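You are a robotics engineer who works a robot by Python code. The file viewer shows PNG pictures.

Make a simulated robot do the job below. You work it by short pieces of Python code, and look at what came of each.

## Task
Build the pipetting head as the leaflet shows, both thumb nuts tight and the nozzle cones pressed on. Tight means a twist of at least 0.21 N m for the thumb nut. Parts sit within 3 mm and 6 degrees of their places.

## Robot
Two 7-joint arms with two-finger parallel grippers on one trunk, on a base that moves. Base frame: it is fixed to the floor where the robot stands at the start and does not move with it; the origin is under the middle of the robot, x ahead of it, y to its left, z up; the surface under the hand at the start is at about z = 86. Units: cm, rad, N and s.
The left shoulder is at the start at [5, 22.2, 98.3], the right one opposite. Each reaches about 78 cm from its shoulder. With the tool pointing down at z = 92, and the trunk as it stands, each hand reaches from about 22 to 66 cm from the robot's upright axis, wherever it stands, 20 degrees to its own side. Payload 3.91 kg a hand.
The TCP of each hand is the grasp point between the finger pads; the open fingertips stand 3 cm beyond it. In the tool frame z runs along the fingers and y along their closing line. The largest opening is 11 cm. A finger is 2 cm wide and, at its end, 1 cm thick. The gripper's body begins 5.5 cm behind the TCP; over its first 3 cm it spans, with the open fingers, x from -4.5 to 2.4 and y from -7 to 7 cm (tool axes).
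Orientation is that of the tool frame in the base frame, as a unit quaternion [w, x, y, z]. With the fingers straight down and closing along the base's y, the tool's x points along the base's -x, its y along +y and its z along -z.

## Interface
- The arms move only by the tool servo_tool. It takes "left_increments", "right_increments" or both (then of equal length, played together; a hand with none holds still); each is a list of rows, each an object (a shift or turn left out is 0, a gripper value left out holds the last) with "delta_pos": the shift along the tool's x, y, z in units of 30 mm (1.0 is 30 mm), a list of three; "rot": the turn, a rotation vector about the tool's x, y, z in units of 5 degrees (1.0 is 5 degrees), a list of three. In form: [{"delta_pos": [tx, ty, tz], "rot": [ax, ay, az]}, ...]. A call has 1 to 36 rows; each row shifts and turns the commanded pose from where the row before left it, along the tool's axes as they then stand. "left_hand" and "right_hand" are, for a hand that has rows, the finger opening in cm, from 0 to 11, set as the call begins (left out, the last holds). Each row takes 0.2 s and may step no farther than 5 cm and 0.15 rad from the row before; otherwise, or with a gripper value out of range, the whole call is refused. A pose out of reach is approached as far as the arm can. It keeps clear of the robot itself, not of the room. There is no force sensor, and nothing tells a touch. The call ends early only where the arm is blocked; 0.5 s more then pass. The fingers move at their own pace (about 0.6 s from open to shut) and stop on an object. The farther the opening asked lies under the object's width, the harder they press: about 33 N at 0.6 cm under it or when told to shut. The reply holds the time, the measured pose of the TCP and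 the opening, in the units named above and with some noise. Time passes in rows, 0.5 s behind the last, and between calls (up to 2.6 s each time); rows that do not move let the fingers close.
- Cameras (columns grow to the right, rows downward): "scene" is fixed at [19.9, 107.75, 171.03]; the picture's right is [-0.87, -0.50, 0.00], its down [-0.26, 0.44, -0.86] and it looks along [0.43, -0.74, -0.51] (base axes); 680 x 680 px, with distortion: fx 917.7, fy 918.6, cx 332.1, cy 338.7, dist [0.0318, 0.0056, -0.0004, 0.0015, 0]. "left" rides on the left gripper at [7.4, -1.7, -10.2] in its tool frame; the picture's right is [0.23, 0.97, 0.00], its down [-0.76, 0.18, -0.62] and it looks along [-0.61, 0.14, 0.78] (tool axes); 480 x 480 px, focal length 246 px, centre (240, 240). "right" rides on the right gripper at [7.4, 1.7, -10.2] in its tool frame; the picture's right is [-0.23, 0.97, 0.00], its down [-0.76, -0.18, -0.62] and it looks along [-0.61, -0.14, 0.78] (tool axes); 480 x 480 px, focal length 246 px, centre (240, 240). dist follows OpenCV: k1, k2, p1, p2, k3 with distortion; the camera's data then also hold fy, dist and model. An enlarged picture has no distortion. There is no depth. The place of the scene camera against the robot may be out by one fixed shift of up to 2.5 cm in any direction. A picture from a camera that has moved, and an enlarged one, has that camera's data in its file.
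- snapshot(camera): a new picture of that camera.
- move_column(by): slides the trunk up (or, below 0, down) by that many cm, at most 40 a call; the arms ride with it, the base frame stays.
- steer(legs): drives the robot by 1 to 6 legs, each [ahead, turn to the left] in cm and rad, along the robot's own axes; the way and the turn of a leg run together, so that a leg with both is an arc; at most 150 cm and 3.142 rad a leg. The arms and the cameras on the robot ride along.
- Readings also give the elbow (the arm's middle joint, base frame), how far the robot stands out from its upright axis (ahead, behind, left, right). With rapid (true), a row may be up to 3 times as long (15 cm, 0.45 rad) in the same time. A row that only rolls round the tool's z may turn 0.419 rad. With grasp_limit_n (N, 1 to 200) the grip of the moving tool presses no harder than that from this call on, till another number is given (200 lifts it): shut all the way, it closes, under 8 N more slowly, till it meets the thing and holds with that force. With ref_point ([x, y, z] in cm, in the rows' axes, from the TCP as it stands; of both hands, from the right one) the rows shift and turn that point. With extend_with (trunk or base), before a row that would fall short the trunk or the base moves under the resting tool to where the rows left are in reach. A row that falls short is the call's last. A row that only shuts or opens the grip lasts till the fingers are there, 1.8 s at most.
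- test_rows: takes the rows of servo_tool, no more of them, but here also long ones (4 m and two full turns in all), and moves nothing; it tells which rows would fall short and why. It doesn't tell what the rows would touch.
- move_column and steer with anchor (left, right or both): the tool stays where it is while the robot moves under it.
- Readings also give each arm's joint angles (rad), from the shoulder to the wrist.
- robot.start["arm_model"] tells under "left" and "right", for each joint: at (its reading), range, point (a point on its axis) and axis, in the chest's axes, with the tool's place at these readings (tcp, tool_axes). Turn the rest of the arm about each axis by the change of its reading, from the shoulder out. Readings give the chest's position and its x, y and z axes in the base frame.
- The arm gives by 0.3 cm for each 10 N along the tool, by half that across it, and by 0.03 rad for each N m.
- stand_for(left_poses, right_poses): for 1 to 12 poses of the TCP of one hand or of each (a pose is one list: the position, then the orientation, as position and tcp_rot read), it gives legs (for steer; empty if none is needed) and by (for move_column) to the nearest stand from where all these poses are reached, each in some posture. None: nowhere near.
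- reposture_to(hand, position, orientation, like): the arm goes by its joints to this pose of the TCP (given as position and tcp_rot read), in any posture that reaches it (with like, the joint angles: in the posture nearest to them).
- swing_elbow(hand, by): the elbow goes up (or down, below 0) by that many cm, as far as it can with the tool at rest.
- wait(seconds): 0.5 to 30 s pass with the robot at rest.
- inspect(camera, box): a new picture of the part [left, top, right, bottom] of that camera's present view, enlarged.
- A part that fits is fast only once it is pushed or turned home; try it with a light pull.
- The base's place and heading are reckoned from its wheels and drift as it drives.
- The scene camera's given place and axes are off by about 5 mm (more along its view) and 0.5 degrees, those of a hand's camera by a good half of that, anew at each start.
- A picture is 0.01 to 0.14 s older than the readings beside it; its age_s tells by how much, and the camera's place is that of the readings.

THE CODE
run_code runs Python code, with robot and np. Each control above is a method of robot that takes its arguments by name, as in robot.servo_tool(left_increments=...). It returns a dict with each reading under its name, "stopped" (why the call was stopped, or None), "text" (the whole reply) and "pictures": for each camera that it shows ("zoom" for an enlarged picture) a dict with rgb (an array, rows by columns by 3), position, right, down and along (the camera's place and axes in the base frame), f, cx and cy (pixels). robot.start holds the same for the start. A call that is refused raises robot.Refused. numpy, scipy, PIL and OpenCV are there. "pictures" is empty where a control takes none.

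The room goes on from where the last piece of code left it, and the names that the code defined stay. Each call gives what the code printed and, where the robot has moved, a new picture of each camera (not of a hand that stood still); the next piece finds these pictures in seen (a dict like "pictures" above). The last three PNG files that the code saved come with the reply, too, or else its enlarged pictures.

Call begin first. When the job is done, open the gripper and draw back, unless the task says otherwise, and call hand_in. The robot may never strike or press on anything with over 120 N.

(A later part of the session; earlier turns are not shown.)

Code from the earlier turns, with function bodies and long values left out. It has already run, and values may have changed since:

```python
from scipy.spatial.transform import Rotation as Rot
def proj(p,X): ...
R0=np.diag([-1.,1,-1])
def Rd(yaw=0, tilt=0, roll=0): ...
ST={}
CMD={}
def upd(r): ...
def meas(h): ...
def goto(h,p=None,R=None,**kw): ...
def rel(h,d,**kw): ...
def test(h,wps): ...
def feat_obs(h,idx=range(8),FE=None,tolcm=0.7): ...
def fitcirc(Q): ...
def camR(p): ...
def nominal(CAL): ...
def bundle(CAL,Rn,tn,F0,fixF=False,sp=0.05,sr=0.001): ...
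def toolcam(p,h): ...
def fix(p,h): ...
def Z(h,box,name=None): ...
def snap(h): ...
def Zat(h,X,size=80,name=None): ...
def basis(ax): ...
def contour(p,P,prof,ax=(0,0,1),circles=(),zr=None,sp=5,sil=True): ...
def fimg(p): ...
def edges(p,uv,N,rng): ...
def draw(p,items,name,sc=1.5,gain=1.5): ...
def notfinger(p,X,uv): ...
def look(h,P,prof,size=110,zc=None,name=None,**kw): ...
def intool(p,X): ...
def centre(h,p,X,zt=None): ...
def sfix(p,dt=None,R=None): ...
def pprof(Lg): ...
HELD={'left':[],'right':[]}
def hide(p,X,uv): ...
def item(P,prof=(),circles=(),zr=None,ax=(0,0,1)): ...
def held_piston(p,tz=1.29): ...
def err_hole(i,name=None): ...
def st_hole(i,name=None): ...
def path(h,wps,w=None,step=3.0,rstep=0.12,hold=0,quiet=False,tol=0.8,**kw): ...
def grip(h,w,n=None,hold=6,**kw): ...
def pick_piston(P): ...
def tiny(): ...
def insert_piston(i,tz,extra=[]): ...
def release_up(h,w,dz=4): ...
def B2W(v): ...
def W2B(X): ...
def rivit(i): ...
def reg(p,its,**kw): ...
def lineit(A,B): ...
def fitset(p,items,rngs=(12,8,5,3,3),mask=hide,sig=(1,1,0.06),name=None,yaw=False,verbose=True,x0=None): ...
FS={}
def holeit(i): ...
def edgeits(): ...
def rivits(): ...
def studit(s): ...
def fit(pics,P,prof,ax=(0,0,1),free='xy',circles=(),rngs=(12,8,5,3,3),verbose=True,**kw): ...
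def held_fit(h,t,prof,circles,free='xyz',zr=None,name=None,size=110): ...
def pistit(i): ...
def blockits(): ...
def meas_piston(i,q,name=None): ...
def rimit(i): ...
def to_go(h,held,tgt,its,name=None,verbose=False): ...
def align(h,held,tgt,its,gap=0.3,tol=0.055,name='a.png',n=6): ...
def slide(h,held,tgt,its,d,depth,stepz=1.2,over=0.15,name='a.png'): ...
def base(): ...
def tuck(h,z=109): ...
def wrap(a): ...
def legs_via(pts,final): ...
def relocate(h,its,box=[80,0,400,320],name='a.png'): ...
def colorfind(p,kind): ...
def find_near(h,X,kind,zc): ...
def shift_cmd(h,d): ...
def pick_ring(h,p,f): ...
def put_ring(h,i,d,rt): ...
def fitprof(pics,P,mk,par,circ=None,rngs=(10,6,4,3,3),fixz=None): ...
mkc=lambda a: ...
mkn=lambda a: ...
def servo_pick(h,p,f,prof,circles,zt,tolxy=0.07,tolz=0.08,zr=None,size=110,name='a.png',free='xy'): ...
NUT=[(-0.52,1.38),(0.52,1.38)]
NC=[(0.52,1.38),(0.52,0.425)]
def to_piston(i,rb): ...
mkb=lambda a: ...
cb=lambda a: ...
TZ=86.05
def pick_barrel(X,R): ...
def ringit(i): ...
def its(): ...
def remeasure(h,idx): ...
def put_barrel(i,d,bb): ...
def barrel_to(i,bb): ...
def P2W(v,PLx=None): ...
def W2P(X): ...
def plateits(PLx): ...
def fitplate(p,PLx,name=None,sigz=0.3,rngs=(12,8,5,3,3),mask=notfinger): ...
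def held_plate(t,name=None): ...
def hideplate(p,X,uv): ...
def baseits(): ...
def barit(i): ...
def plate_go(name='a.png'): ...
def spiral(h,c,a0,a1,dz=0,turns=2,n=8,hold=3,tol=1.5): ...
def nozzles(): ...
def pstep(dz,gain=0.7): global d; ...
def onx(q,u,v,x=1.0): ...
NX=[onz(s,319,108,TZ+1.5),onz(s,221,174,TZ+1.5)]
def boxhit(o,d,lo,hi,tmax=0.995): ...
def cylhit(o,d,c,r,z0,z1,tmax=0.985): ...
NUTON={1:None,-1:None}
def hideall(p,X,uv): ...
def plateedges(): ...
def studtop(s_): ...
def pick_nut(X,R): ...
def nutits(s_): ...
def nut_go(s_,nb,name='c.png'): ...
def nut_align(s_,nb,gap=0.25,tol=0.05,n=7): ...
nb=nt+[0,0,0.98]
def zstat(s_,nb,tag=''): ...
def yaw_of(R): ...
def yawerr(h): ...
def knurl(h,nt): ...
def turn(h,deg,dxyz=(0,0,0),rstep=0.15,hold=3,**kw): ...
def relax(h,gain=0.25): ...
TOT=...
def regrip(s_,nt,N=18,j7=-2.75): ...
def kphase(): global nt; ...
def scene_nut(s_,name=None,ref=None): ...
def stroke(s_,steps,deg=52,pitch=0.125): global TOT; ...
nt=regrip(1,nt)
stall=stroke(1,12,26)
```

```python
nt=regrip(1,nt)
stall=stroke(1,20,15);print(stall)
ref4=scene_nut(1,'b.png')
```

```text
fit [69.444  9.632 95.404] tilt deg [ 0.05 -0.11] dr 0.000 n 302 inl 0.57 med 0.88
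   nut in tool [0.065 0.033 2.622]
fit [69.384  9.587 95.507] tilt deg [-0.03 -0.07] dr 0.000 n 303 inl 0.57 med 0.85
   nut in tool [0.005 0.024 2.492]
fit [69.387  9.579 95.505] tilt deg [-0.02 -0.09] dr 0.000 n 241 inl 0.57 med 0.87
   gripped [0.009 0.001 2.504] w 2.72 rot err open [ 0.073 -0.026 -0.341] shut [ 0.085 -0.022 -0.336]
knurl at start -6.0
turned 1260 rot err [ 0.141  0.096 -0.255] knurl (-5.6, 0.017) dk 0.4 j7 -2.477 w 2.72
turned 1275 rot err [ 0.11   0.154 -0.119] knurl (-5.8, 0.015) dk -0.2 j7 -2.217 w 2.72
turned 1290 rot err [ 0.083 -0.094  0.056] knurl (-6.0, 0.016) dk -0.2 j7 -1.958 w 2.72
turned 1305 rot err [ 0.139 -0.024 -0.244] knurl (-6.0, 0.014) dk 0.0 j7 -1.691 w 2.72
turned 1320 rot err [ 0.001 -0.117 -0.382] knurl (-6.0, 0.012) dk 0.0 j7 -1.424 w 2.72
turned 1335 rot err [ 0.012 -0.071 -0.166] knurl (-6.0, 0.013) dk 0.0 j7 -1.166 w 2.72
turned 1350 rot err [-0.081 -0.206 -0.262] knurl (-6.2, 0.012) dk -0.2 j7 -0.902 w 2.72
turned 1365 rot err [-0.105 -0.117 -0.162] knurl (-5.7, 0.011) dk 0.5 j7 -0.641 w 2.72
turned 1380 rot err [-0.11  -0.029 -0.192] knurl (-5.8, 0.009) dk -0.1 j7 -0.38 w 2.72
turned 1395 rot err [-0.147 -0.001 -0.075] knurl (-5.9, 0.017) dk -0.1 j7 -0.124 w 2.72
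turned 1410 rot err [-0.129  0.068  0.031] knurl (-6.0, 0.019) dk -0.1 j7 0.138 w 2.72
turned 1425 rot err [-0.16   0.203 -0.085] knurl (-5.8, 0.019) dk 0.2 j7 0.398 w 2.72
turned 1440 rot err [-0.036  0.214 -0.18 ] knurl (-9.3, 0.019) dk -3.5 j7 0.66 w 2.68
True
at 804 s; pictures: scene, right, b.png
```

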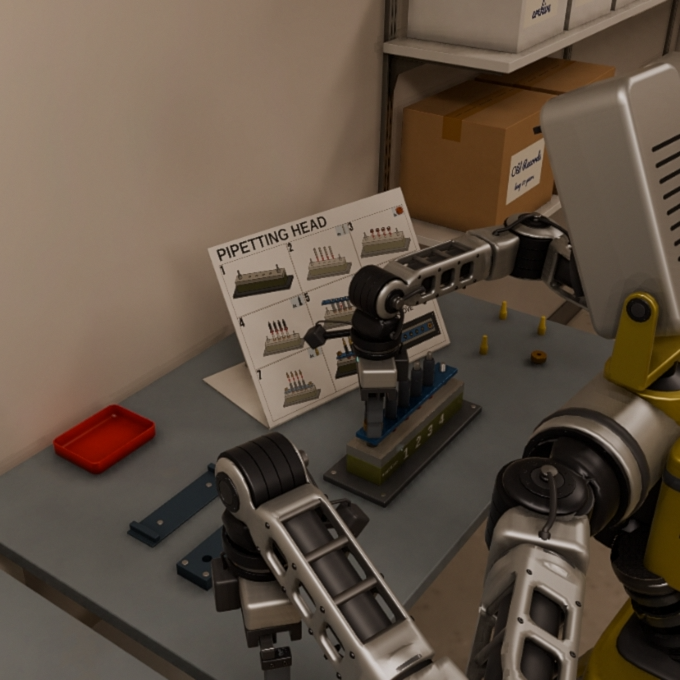

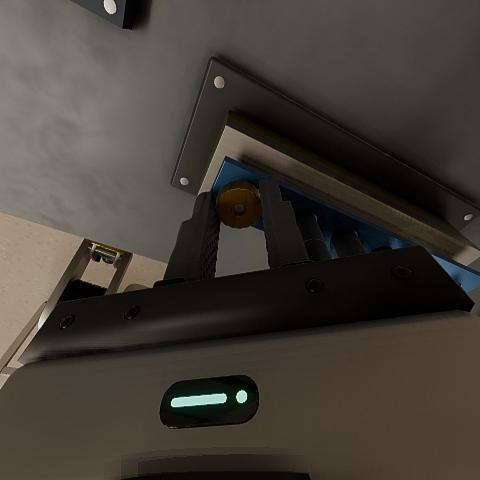

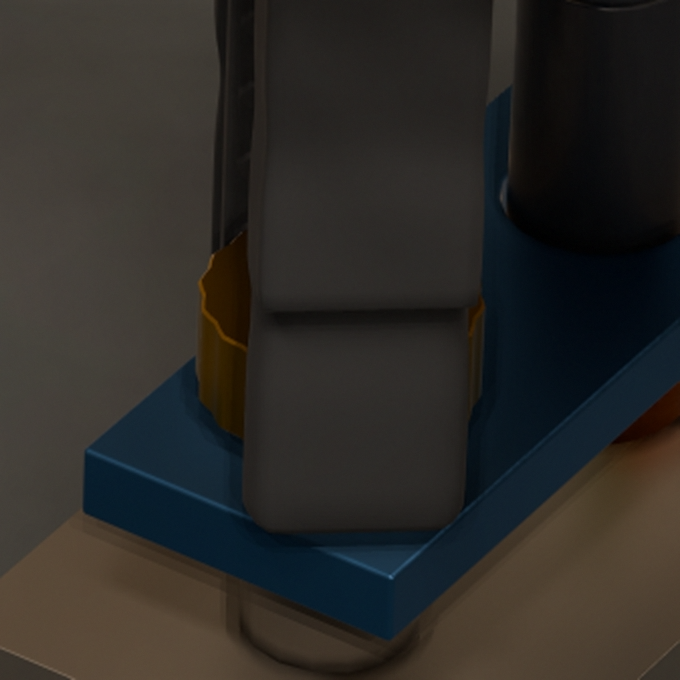

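```python
def fine(steps,deg=4):
    global TOT
    k0=kphase()[0]
    for k in range(steps):
        turn('right',deg);TOT+=deg
        ye=yawerr('right');kp=kphase();dk=(kp[0]-k0+10)%20-10;k0=kp[0]
        print('turned',TOT,'rot err',ye,'knurl',kp,'dk %.1f'%dk,'j7',ST['right_joint angles'][6],'w',ST['right_grip_width'])
fine(8)
Zat('right',B2W([0,10.2,3.3]),90,'a.png');
```

```text
turned 1444 rot err [ 0.046  0.224 -0.179] knurl (7.5, 0.016) dk -3.3 j7 0.73 w 2.63
turned 1448 rot err [0.009 0.253 0.003] knurl (7.2, 0.014) dk -0.3 j7 0.796 w 2.63
turned 1452 rot err [ 0.203 -0.048 -0.036] knurl (6.9, 0.016) dk -0.3 j7 0.866 w 2.63
turned 1456 rot err [ 0.353 -0.118 -0.053] knurl (7.2, 0.015) dk 0.3 j7 0.939 w 2.63
turned 1460 rot err [ 0.348  0.068 -0.066] knurl (6.8, 0.012) dk -0.4 j7 1.007 w 2.63
turned 1464 rot err [ 0.176  0.064 -0.12 ] knurl (5.7, 0.012) dk -1.1 j7 1.077 w 2.63
turned 1468 rot err [ 0.046  0.057 -0.11 ] knurl (6.1, 0.014) dk 0.4 j7 1.147 w 2.63
turned 1472 rot err [ 0.07  -0.017 -0.148] knurl (5.4, 0.014) dk -0.7 j7 1.215 w 2.63
at 812 s; pictures: scene, right, a.png
```

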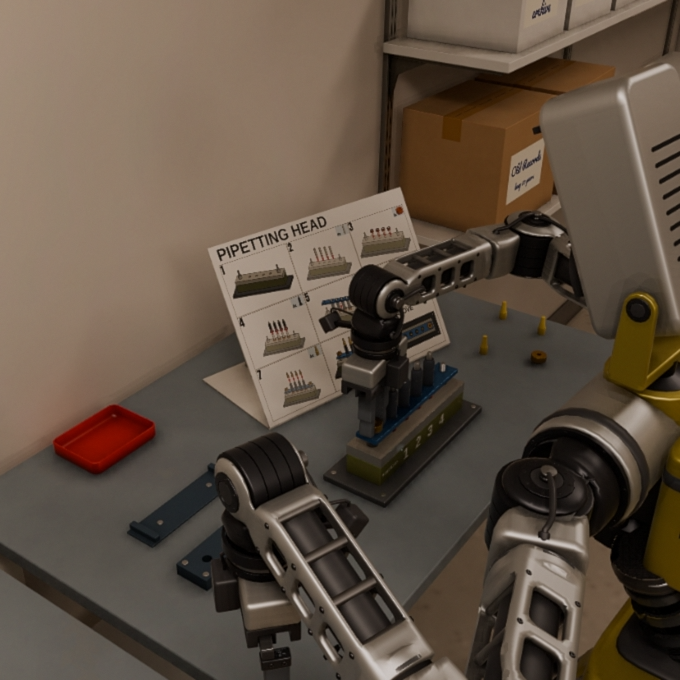

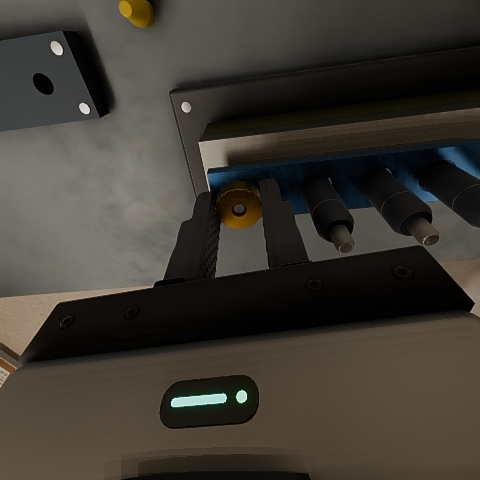

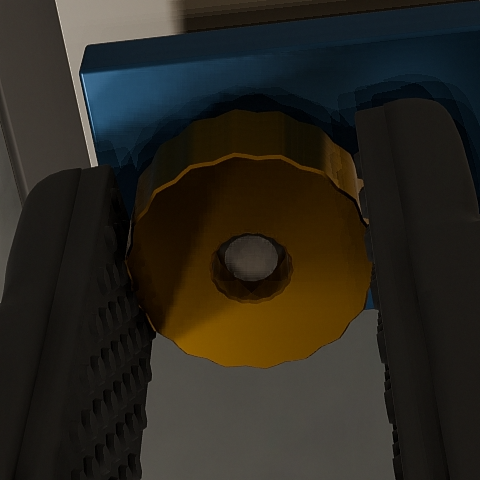

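```python
fine(10,5);tiny()
```

```text
turned 1477 rot err [-0.022  0.187  0.006] knurl (5.3, 0.013) dk 0.0 j7 1.299 w 2.63
turned 1482 rot err [ 0.035  0.304 -0.263] knurl (5.7, 0.013) dk 0.4 j7 1.389 w 2.63
turned 1487 rot err [0.1   0.264 0.16 ] knurl (5.9, 0.013) dk 0.2 j7 1.471 w 2.63
turned 1492 rot err [ 0.064  0.211 -0.091] knurl (5.1, 0.014) dk -0.8 j7 1.562 w 2.63
turned 1497 rot err [0.08  0.291 0.216] knurl (5.2, 0.019) dk 0.1 j7 1.644 w 2.63
turned 1502 rot err [0.182 0.38  0.008] knurl (4.8, 0.018) dk -0.4 j7 1.733 w 2.63
turned 1507 rot err [-0.143  0.071  0.381] knurl (4.7, 0.015) dk -0.1 j7 1.82 w 2.63
turned 1512 rot err [-0.28   0.028  0.038] knurl (3.6, 0.018) dk -1.1 j7 1.911 w 2.63
turned 1517 rot err [-0.283  0.138  0.069] knurl (3.1, 0.02) dk -0.5 j7 1.998 w 2.63
turned 1522 rot err [-0.384  0.126  0.351] knurl (2.7, 0.019) dk -0.4 j7 2.08 w 2.63
at 821 s; pictures: scene, right
```

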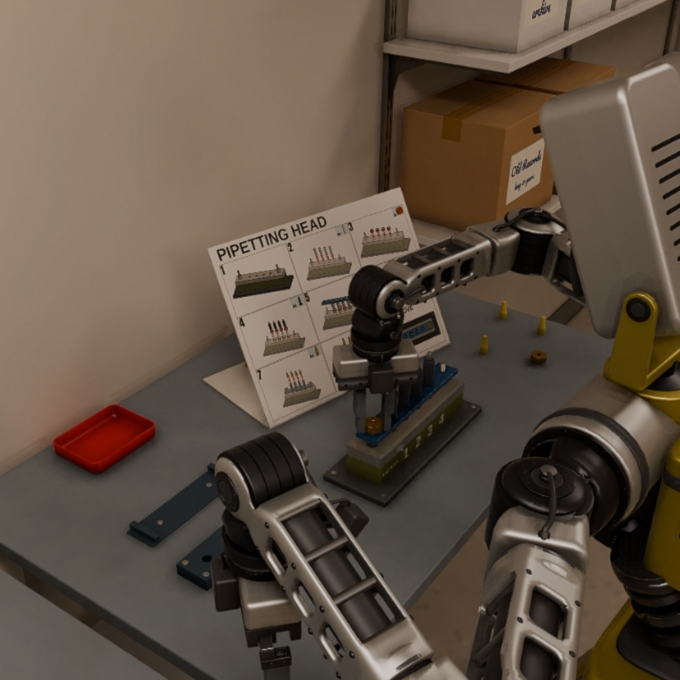

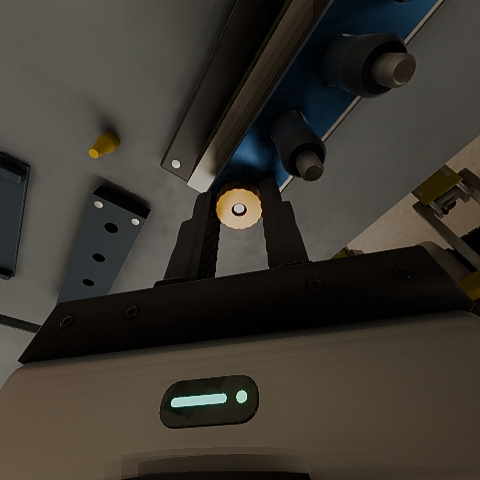

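```python
def true_yawerr(s_):
    p=Z('right',[60,0,420,360])
    x=fitset(p,edgeits()+rivits()+plateedges(),mask=hideall,yaw=True,verbose=False,rngs=(8,5,3,3))
    e=np.degrees(Rot.from_matrix(p['Rt']@CMD['right'][1].T).as_rotvec())
    return float(round(e[2],3)),float(round(e[2]-np.degrees(x[3]),3)),FS['n'],ST['right_joint angles'][6]
print('held',true_yawerr(1));upd(robot.wait(seconds=1));print('held',true_yawerr(1),kphase())
grip('right',3.6,200,hold=3,quiet=True)
print('open',true_yawerr(1),kphase());upd(robot.wait(seconds=1));print('open',true_yawerr(1))
ref5=scene_nut(1,'b.png')
```

```text
held (0.351, 0.58, 121, 2.08)
held (0.188, 0.354, 121, 2.084) (2.7, 0.019)
open (-0.059, -0.007, 119, 2.084) (2.5, 0.019)
open (-0.053, 0.081, 121, 2.084)
at 824 s; pictures: scene, right, b.png
```

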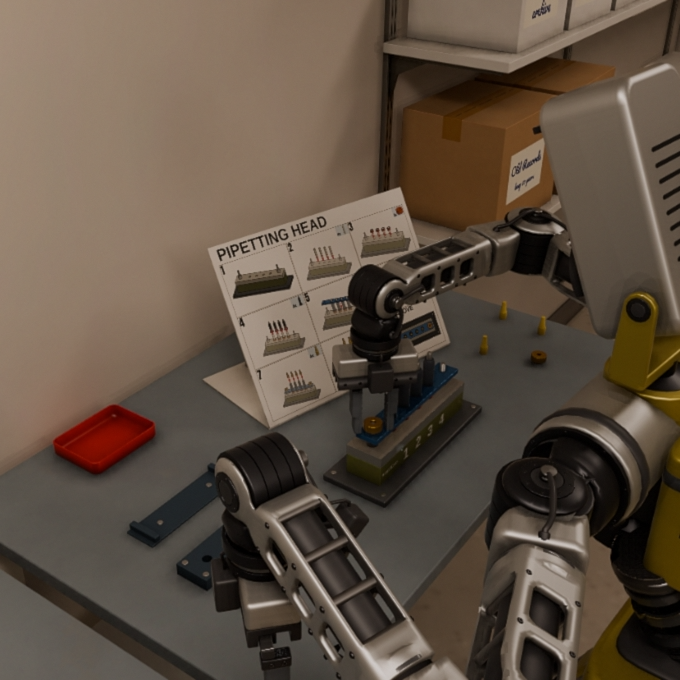

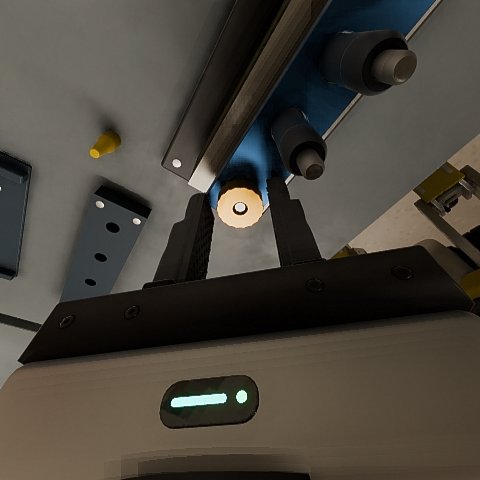

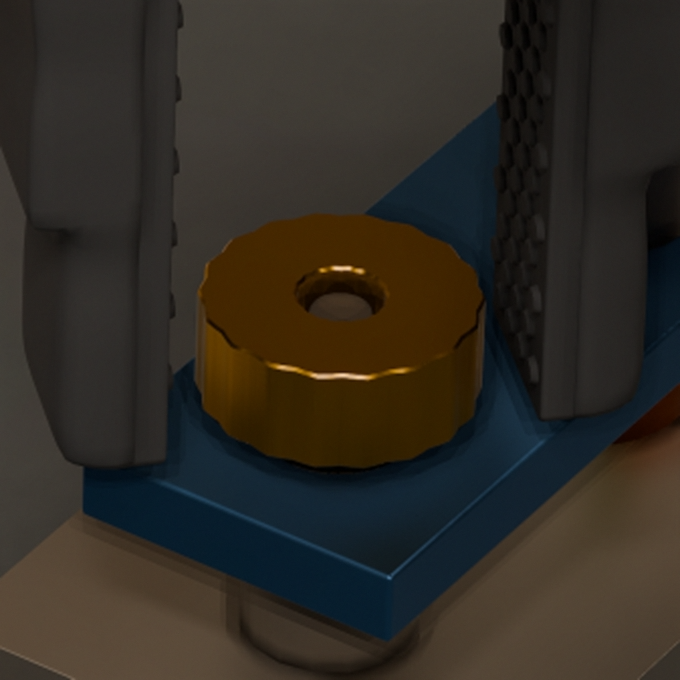

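```python
nt=regrip(1,nt,N=20,j7=0.3)
print(kphase())
fine(3,10)
print(true_yawerr(1))
```

```text
fit [69.326  9.559 95.439] tilt deg [0.3  0.13] dr 0.000 n 301 inl 0.62 med 0.84
   nut in tool [-0.063  0.002  2.557]
fit [69.325  9.554 95.434] tilt deg [0.31 0.13] dr 0.000 n 240 inl 0.64 med 0.77
   gripped [-0.067  0.005  2.558] w 2.72 rot err open [-0.127  0.305  0.12 ] shut [-0.127  0.307  0.11 ]
(5.0, 0.02)
turned 1532 rot err [ 0.122 -0.131  0.32 ] knurl (-4.4, 0.018) dk -9.4 j7 0.478 w 2.67
turned 1542 rot err [-0.039 -0.041  0.281] knurl (-6.6, 0.02) dk -2.2 j7 0.653 w 2.67
turned 1552 rot err [-0.108  0.187  0.325] knurl (7.7, 0.016) dk -5.7 j7 0.827 w 2.68
(0.325, 0.417, 141, 0.827)
at 834 s; pictures: scene, right, 1926_zoom.png, 1929_zoom.png, 1930_zoom.png
```

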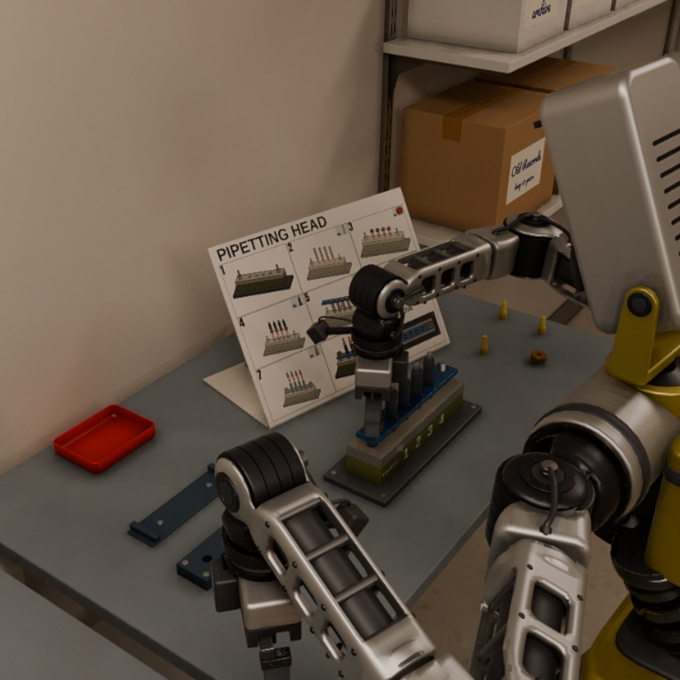

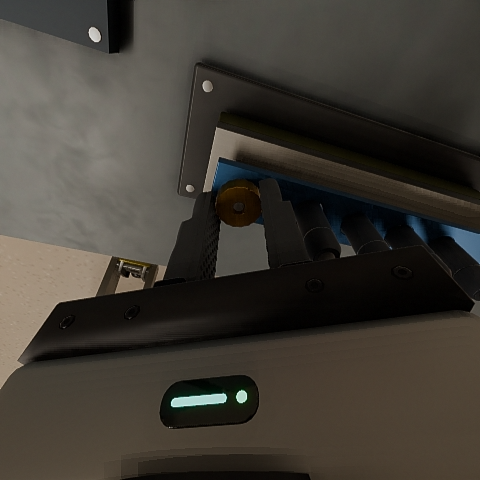

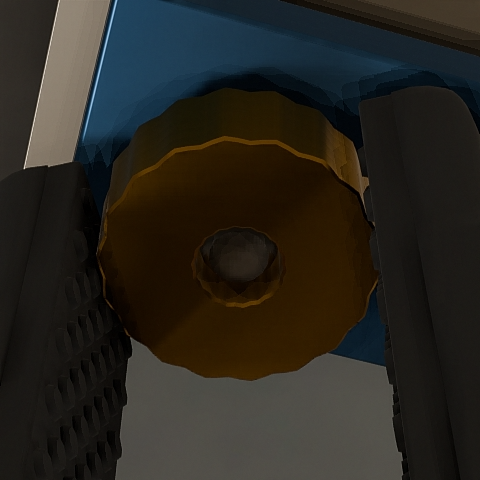

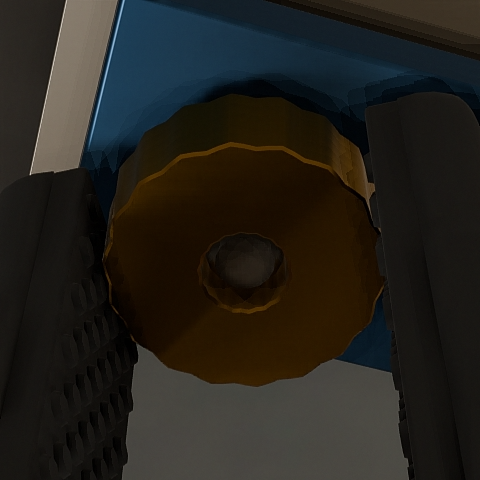

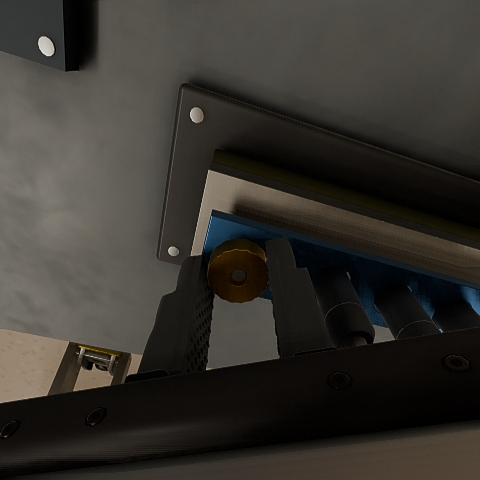

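```python
grip('right',0,27,quiet=True)
k0=kphase();print(k0,ST['right_grip_width'])
turn('right',14,hold=0);TOT+=14
e0=np.degrees(Rot.from_matrix(meas('right')[1]@CMD['right'][1].T).as_rotvec());print('reply err',e0)
print('held',true_yawerr(1))
print('held later',true_yawerr(1),kphase(),ST['right_grip_width'])
grip('right',3.6,200,hold=3,quiet=True)
print('open',true_yawerr(1),true_yawerr(1),kphase())
```

```text
(7.9, 0.015) 2.67
reply err [-0.114 -0.007  0.013]
held (0.059, 0.558, 124, 1.072)
held later (0.059, 0.56, 124, 1.072) (-6.0, 0.017) 2.67
open (-0.102, 0.081, 117, 1.075) (-0.102, 0.081, 117, 1.075) (-5.8, 0.012)
at 837 s; pictures: scene, right, 1950_zoom.png, 1953_zoom.png, 1956_zoom.png
```

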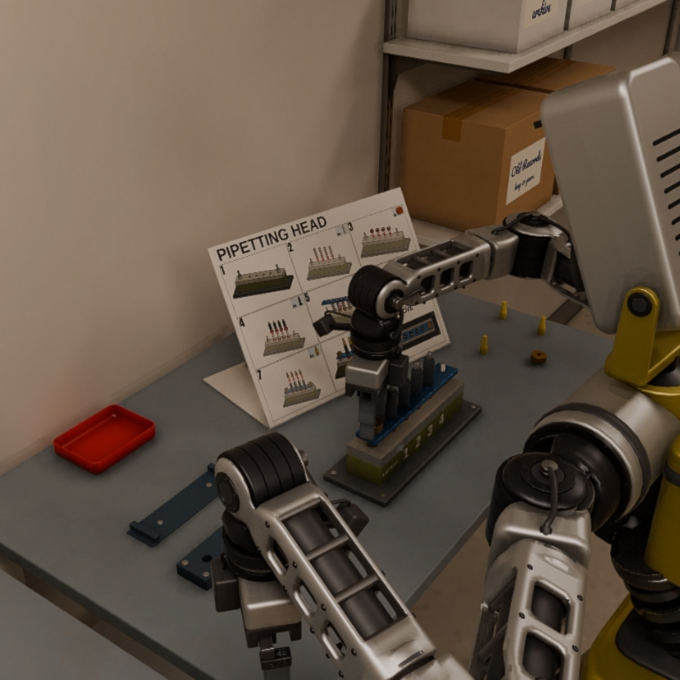

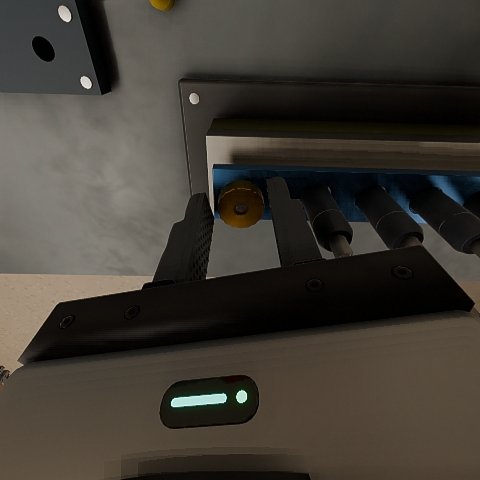

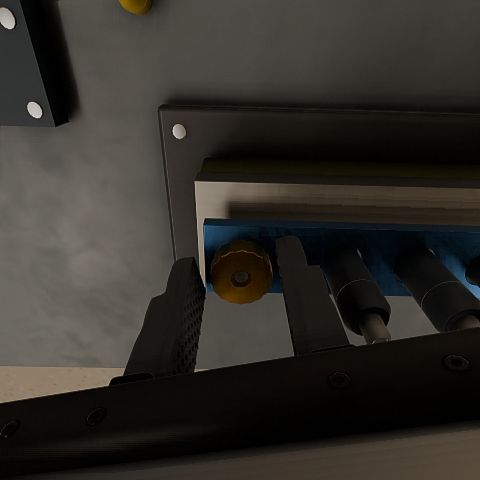

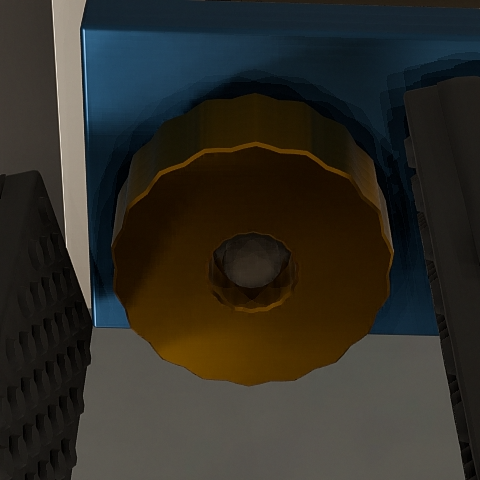

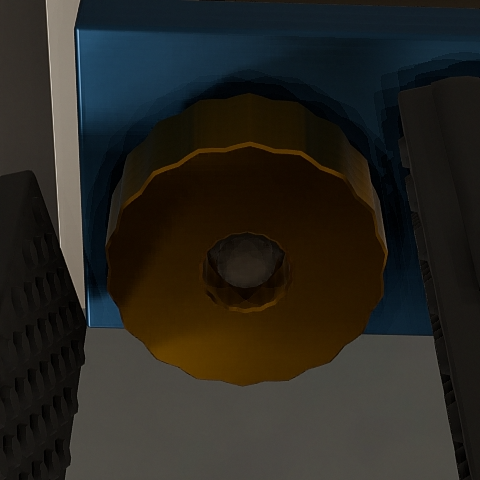

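```python
nt=regrip(1,nt,N=28,j7=0.6)
print(kphase(),true_yawerr(1))
k0=kphase()[0]
for k in range(3):
    turn('right',7,hold=0);TOT+=7
    ty=true_yawerr(1);kp=kphase();print(ty,kp,'dk %.1f'%((kp[0]-k0+10)%20-10),ST['right_grip_width']);k0=kp[0]
grip('right',3.6,200,hold=3,quiet=True)
print('open',true_yawerr(1),kphase())
```

```text
fit [69.394  9.652 95.409] tilt deg [0.06 0.2 ] dr 0.000 n 303 inl 0.61 med 0.75
   nut in tool [0.003 0.021 2.469]
fit [69.378  9.644 95.39 ] tilt deg [0.05 0.23] dr 0.000 n 228 inl 0.68 med 0.75
   gripped [-0.006  0.004  2.483] w 2.64 rot err open [-0.2    0.064 -0.005] shut [-0.229  0.05  -0.042]
(1.1, 0.019) (-0.042, 0.092, 149, 0.604)
(0.371, 1.146, 147, 0.717) (-4.0, 0.02) dk -5.1 2.63
(0.564, 0.884, 141, 0.838) (-6.1, 0.016) dk -2.1 2.63
(0.407, 0.557, 132, 0.963) (-7.2, 0.016) dk -1.1 2.63
open (-0.288, -0.073, 133, 0.972) (-7.8, 0.019)
at 846 s; pictures: scene, right, 2008_zoom.png, 2011_zoom.png, 2014_zoom.png
```

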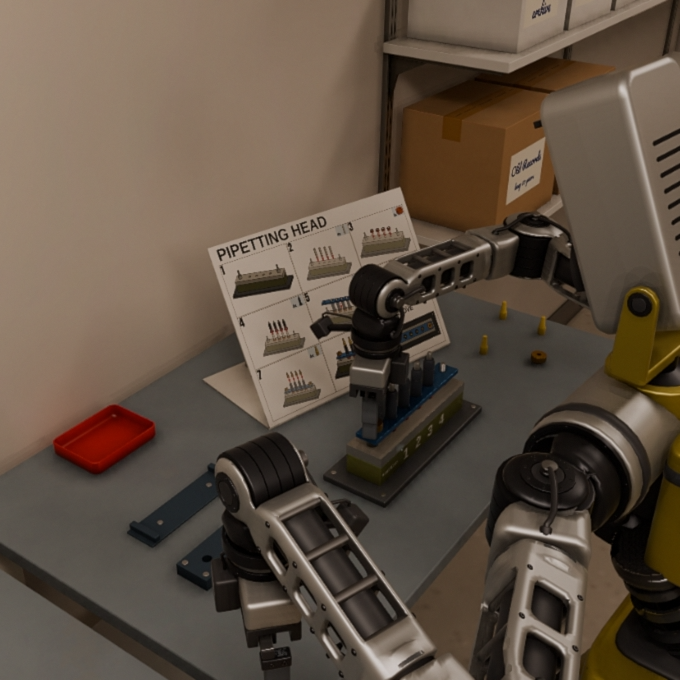

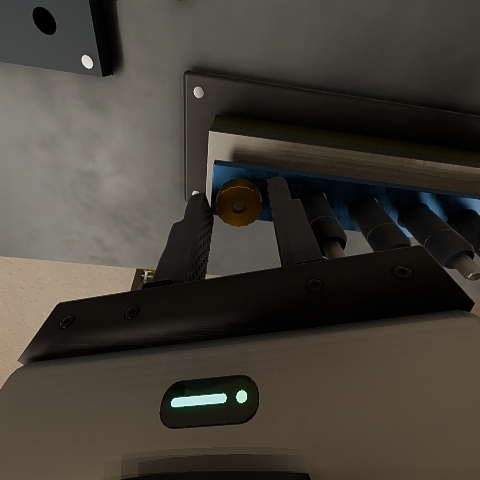

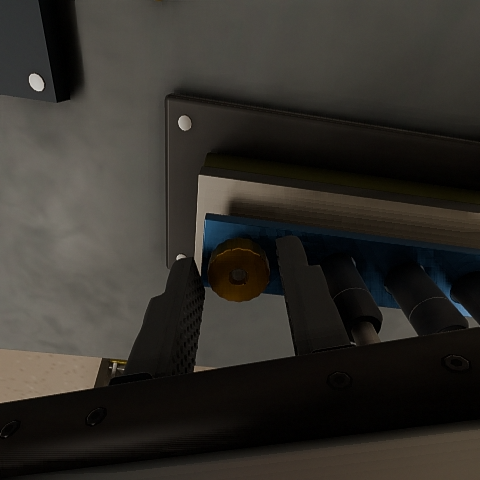

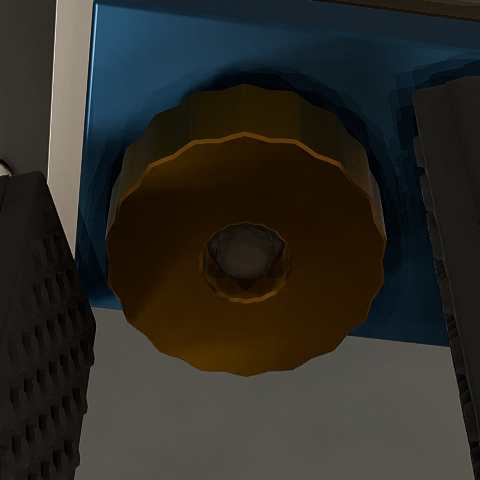

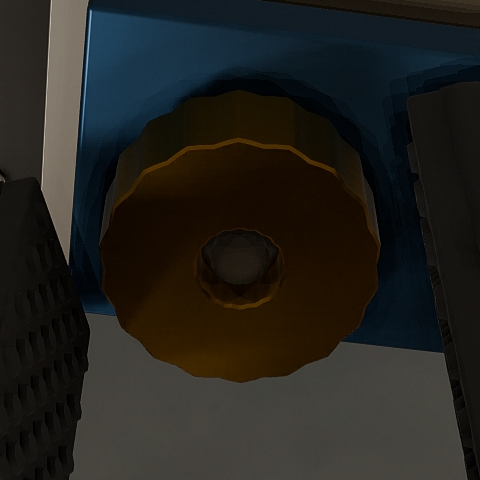

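```python
HELD['right']=[]
rel('right',[0,0,10],step=2,quiet=True)
print(NUTON, CMD['right'][0], ST['right_joint angles'])
print(NX)
```

```text
{1: None, -1: None} [ 69.36    9.62  107.615] [1.81, 0.216, -1.426, 1.552, -1.335, 1.77, 0.941]
[array([ 64.596, -24.858,  87.55 ]), array([ 57.186, -34.249,  87.55 ])]
at 847 s; pictures: scene, right
```

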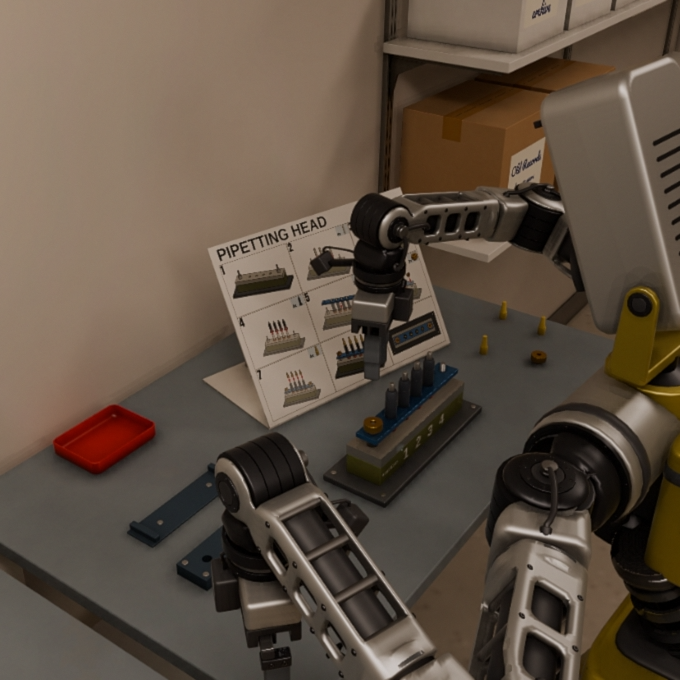

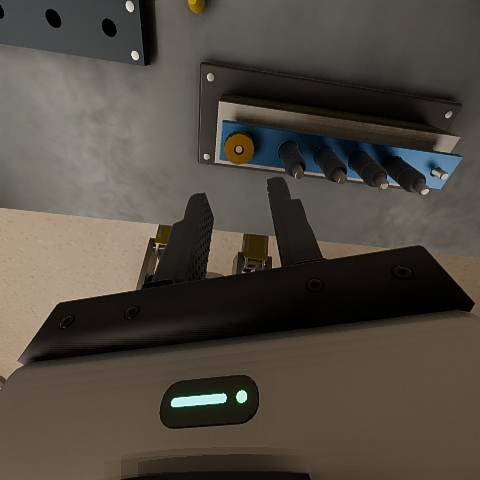

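```python
NUTON[1]=2.3
def yaw_of(R): 
    M=R@R0.T;return np.degrees(np.arctan2(M[1,0],M[0,0]))
print(yaw_of(CMD['right'][1]))
y0=yaw_of(CMD['right'][1])
dy=((0-y0)%360)
print(dy)
turn('right',-dy,rstep=0.15);print(yaw_of(CMD['right'][1]),ST['right_joint angles'])
S2=B2W([0,-10.2,3.68]);print(S2)
test('right',[([62,-15,107.6],Rd(-20)),([57.19,-34.25,106],Rd(-50)),([57.19,-34.25,89.4],Rd(-50)),([57.19,-34.25,106],Rd(-50)),([S2[0],S2[1],106],Rd(5)),([S2[0],S2[1],98],Rd(5))])
```

```text
-166.91655886838615
166.91655886838615
6.2438153216356374e-15 [1.78, 0.218, -1.398, 1.559, -1.363, 1.784, -1.969]
[ 66.794 -10.562  95.886]
every row is in reach
at 852 s; pictures: scene, right
```

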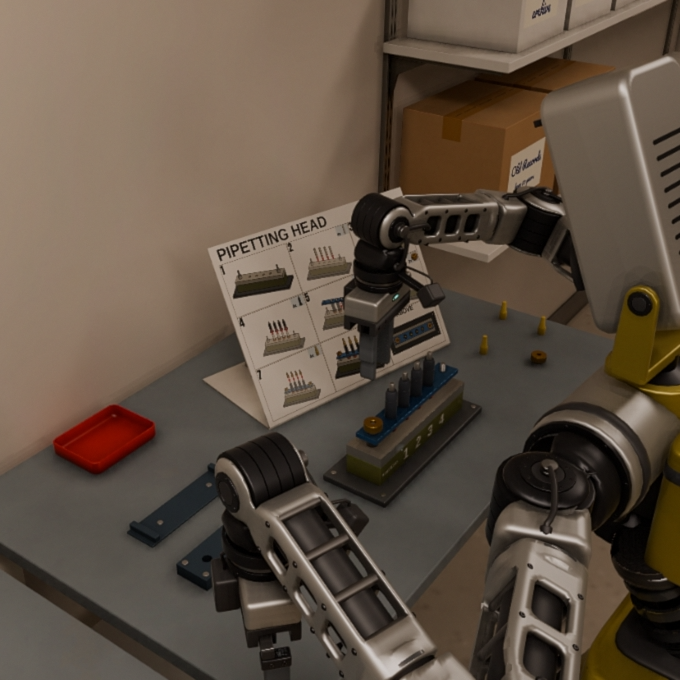

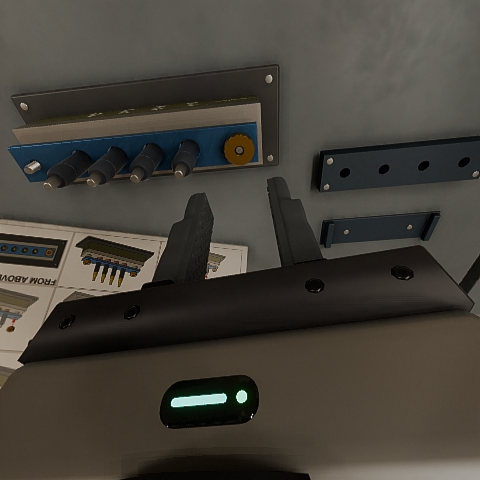

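```python
path('right',[([62,-15,107.6],Rd(-20)),([57.19,-34.25,106],Rd(-50))],w=4.8,hold=3)
print(ST['right_joint angles'])
s=snap('right');print(proj(s,np.array([57.19,-34.25,TZ+0.98])))
p,f=look('right',np.array([57.19,-34.25,TZ+0.98]),NUT,circles=NC,name='a.png',free='xy',size=70,rngs=(30,20,16,12,8,5,3,3));print(f)
```

```text
right t 855.8 p [ 57.2  -34.28 106.36] err [ 0.01 -0.03  0.36] roterr(deg) [-0.15 -0.06 -0.31] w 4.74 q [ 1.77  1.4  -1.41  1.69 -1.49  1.91 -2.17]
[1.766, 1.398, -1.412, 1.691, -1.494, 1.913, -2.166]
[239.029 128.265]
fit [ 57.137 -34.417  87.03 ] tilt deg [0. 0.] dr 0.000 n 254 inl 0.62 med 0.64
(array([ 57.137, -34.417,  87.03 ]), array([0., 0., 1.]), 0)
at 856 s; pictures: scene, right, a.png
```

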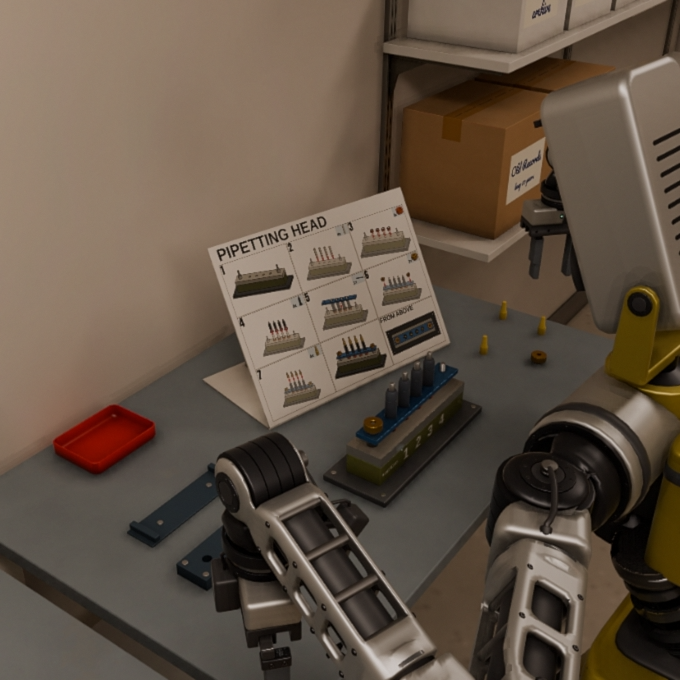

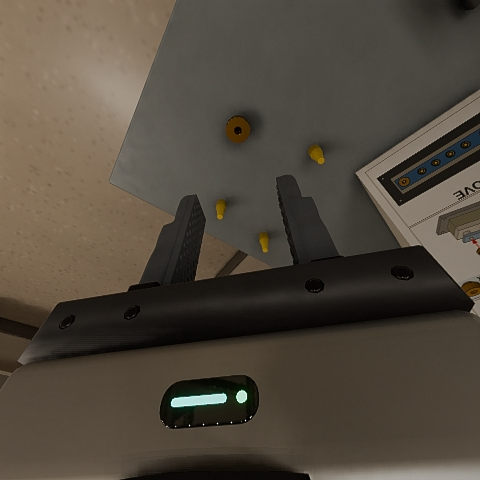

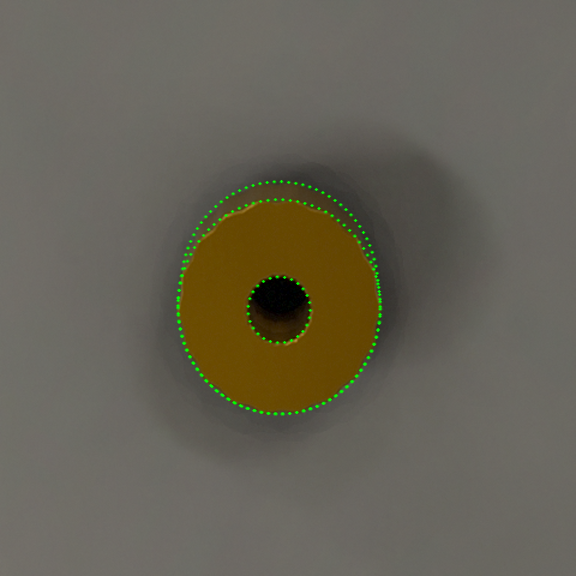

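```python
nt=pick_nut(f[0],Rd(-50));nb=nt+[0,0,0.98];print(nt,nb)
```

```text
right t 857.9 p [ 57.1  -34.28  92.66] err [-0.037  0.137  0.43 ] roterr(deg) [-0.2  -0.16 -0.16] w 4.74 q [ 1.48  1.47 -1.55  1.77 -1.6   1.51 -2.17]
fit [ 57.185 -34.566  86.92 ] tilt deg [0. 0.] dr 0.000 n 258 inl 0.72 med 0.64
[-0.183  0.014  5.791]
in tool [0.037 0.081 2.545]
in tool [ 0.052 -0.01   2.561]
in tool [ 0.047 -0.018  2.35 ]
in tool [ 0.049 -0.025  2.461]
in tool [-0.055 -0.042  2.358]
right t 865.4 p [ 57.09 -34.48  89.29] err [-0.101 -0.056  0.333] roterr(deg) [-0.2  -0.16 -0.31] w 2.67 q [ 1.41  1.45 -1.58  1.75 -1.62  1.41 -2.17]
fit [ 57.063 -34.409  89.833] tilt deg [-0.15  0.19] dr 0.000 n 233 inl 0.59 med 0.89
fit [ 57.045 -34.37   89.897] tilt deg [-0.15  0.19] dr 0.000 n 234 inl 0.62 med 0.78
[-0.096 -0.003  2.423] [-0.056  0.009  2.358]
[-0.076  0.003  2.39 ] [-0.076  0.003  3.37 ]
at 867 s; pictures: scene, right, a.png, b.png
```

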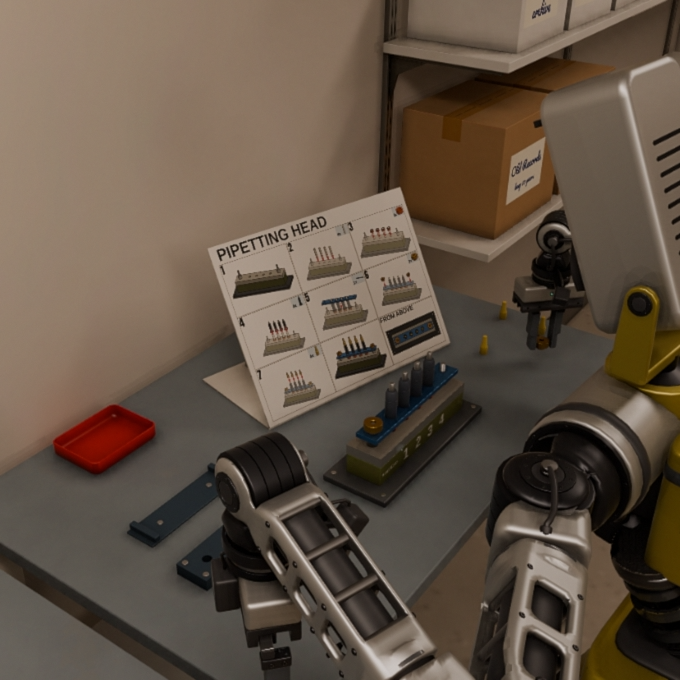

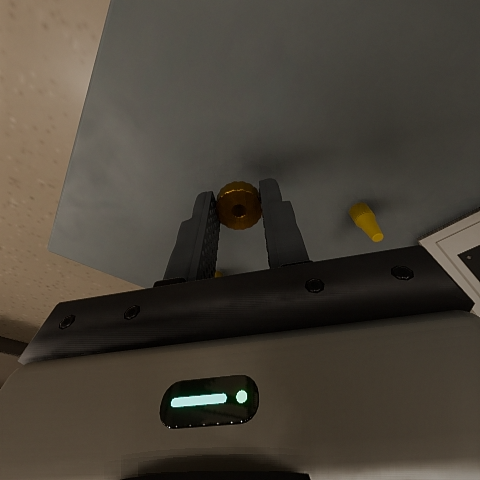

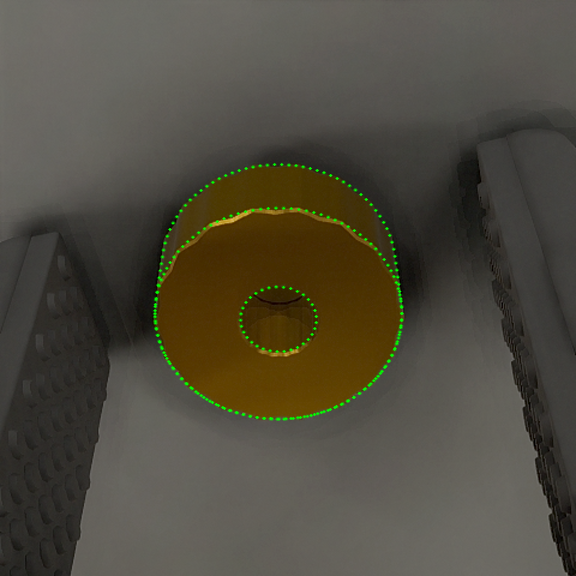

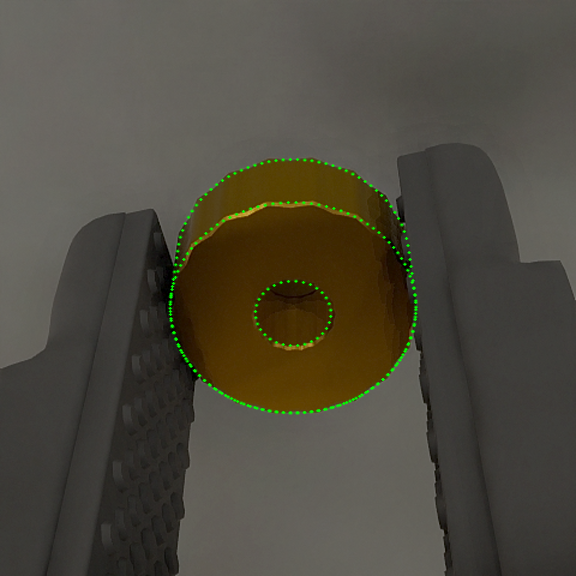

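```python
p0=CMD['right'][0]
path('right',[([p0[0],p0[1],106],Rd(-50)),([S2[0],S2[1],106],Rd(8)),([S2[0],S2[1],S2[2]+1.5+nb[2]],Rd(8),1.5)],hold=4)
n1,_=held_fit('right',nt,NUT,NC,'xyz',name='b.png');print(n1)
d=nut_go(-1,nb)
```

```text
right t 871.0 p [ 66.63 -10.53 101.18] err [-0.164  0.032  0.423] roterr(deg) [ 0.13 -0.22 -0.2 ] w 2.67 q [ 1.65  0.84 -1.46  1.86 -1.47  1.71 -2.46]
fit [ 66.734 -10.656  98.775] tilt deg [-0.17 -0.18] dr 0.000 n 232 inl 0.57 med 0.87
[-0.086 -0.005  2.419]
to go [-0.171  0.006 -1.993] sh [-0.239 -0.079 -0.055] n 138 inl 0.84
at 871 s; pictures: scene, right, b.png, c.png
```

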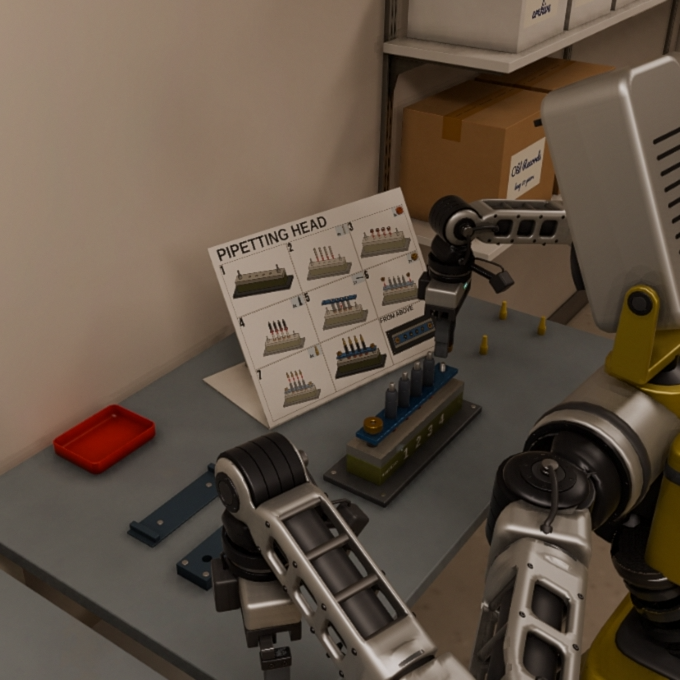

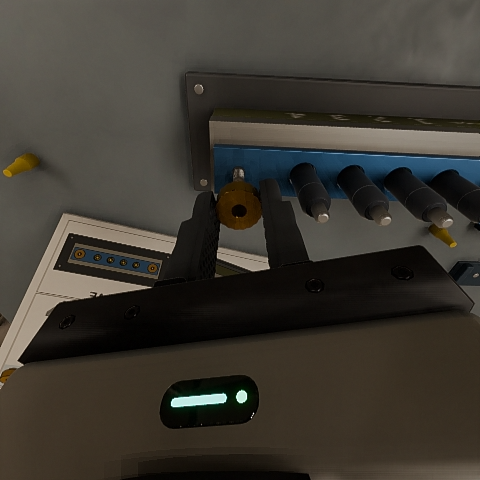

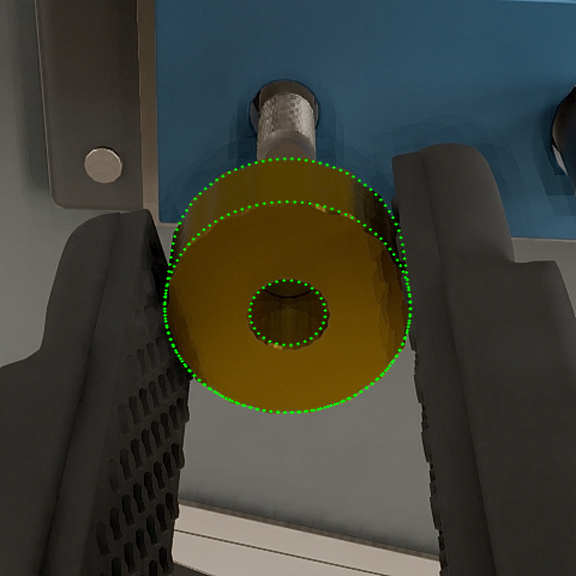

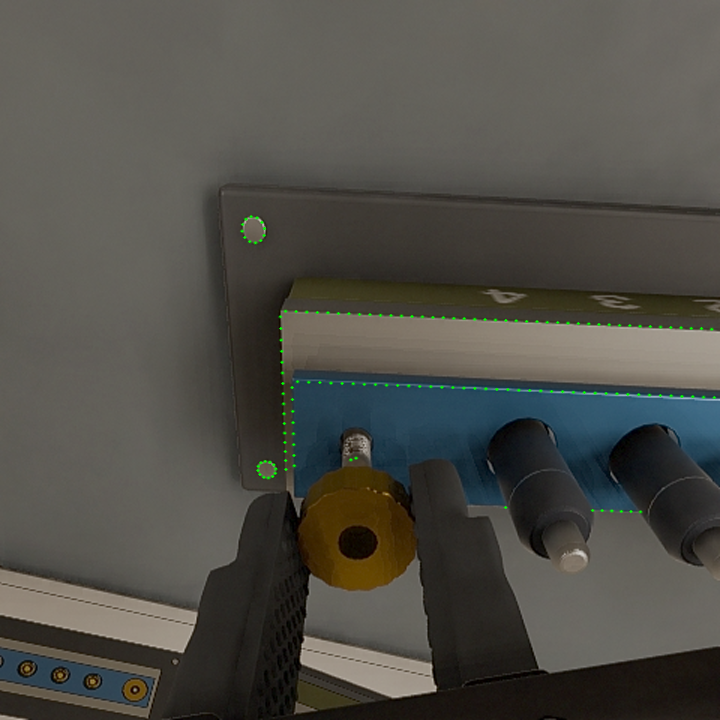

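```python
goto('right',None,Rd(22),hold=3)
nt=(nt+n1)/2;nb=nt+[0,0,0.98]
d=nut_align(-1,nb)
print(zstat(-1,nb))
p=Z('right',[190,130,290,230],'a.png')
p=scene_nut(-1,'b.png')
```

```text
right t 872.3 p [ 66.88 -10.78 101.11] err [ 0.086 -0.218  0.353] roterr(deg) [ 0.   0.  -0.1] w 2.67 q [ 1.64  0.84 -1.45  1.85 -1.48  1.72 -2.71]
to go [-0.301  0.086 -1.927] sh [-0.151 -0.123 -0.065] n 147 inl 0.82
to go [-0.004 -0.086 -0.255] sh [-0.139 -0.066 -0.068] n 134 inl 0.82
to go [-0.021 -0.092 -0.281] sh [-0.144 -0.067 -0.073] n 134 inl 0.84
to go [ 0.012  0.056 -0.248] sh [-0.211 -0.026 -0.076] n 131 inl 0.84
to go [ 0.075 -0.04  -0.282] sh [-0.239 -0.051 -0.056] n 131 inl 0.85
to go [ 0.071 -0.044 -0.287] sh [-0.237 -0.044 -0.056] n 132 inl 0.83
to go [ 0.009  0.057 -0.088] sh [-0.136 -0.106 -0.075] n 130 inl 0.85
to go [ 0.009  0.057 -0.088] sh [-0.136 -0.106 -0.075] n 130 inl 0.85
    depth -0.09  true-cmd z 0.38
(array([ 0.009,  0.057, -0.088]), np.float64(0.38200286313796994))
at 878 s; pictures: scene, right, c.png, a.png, b.png
```

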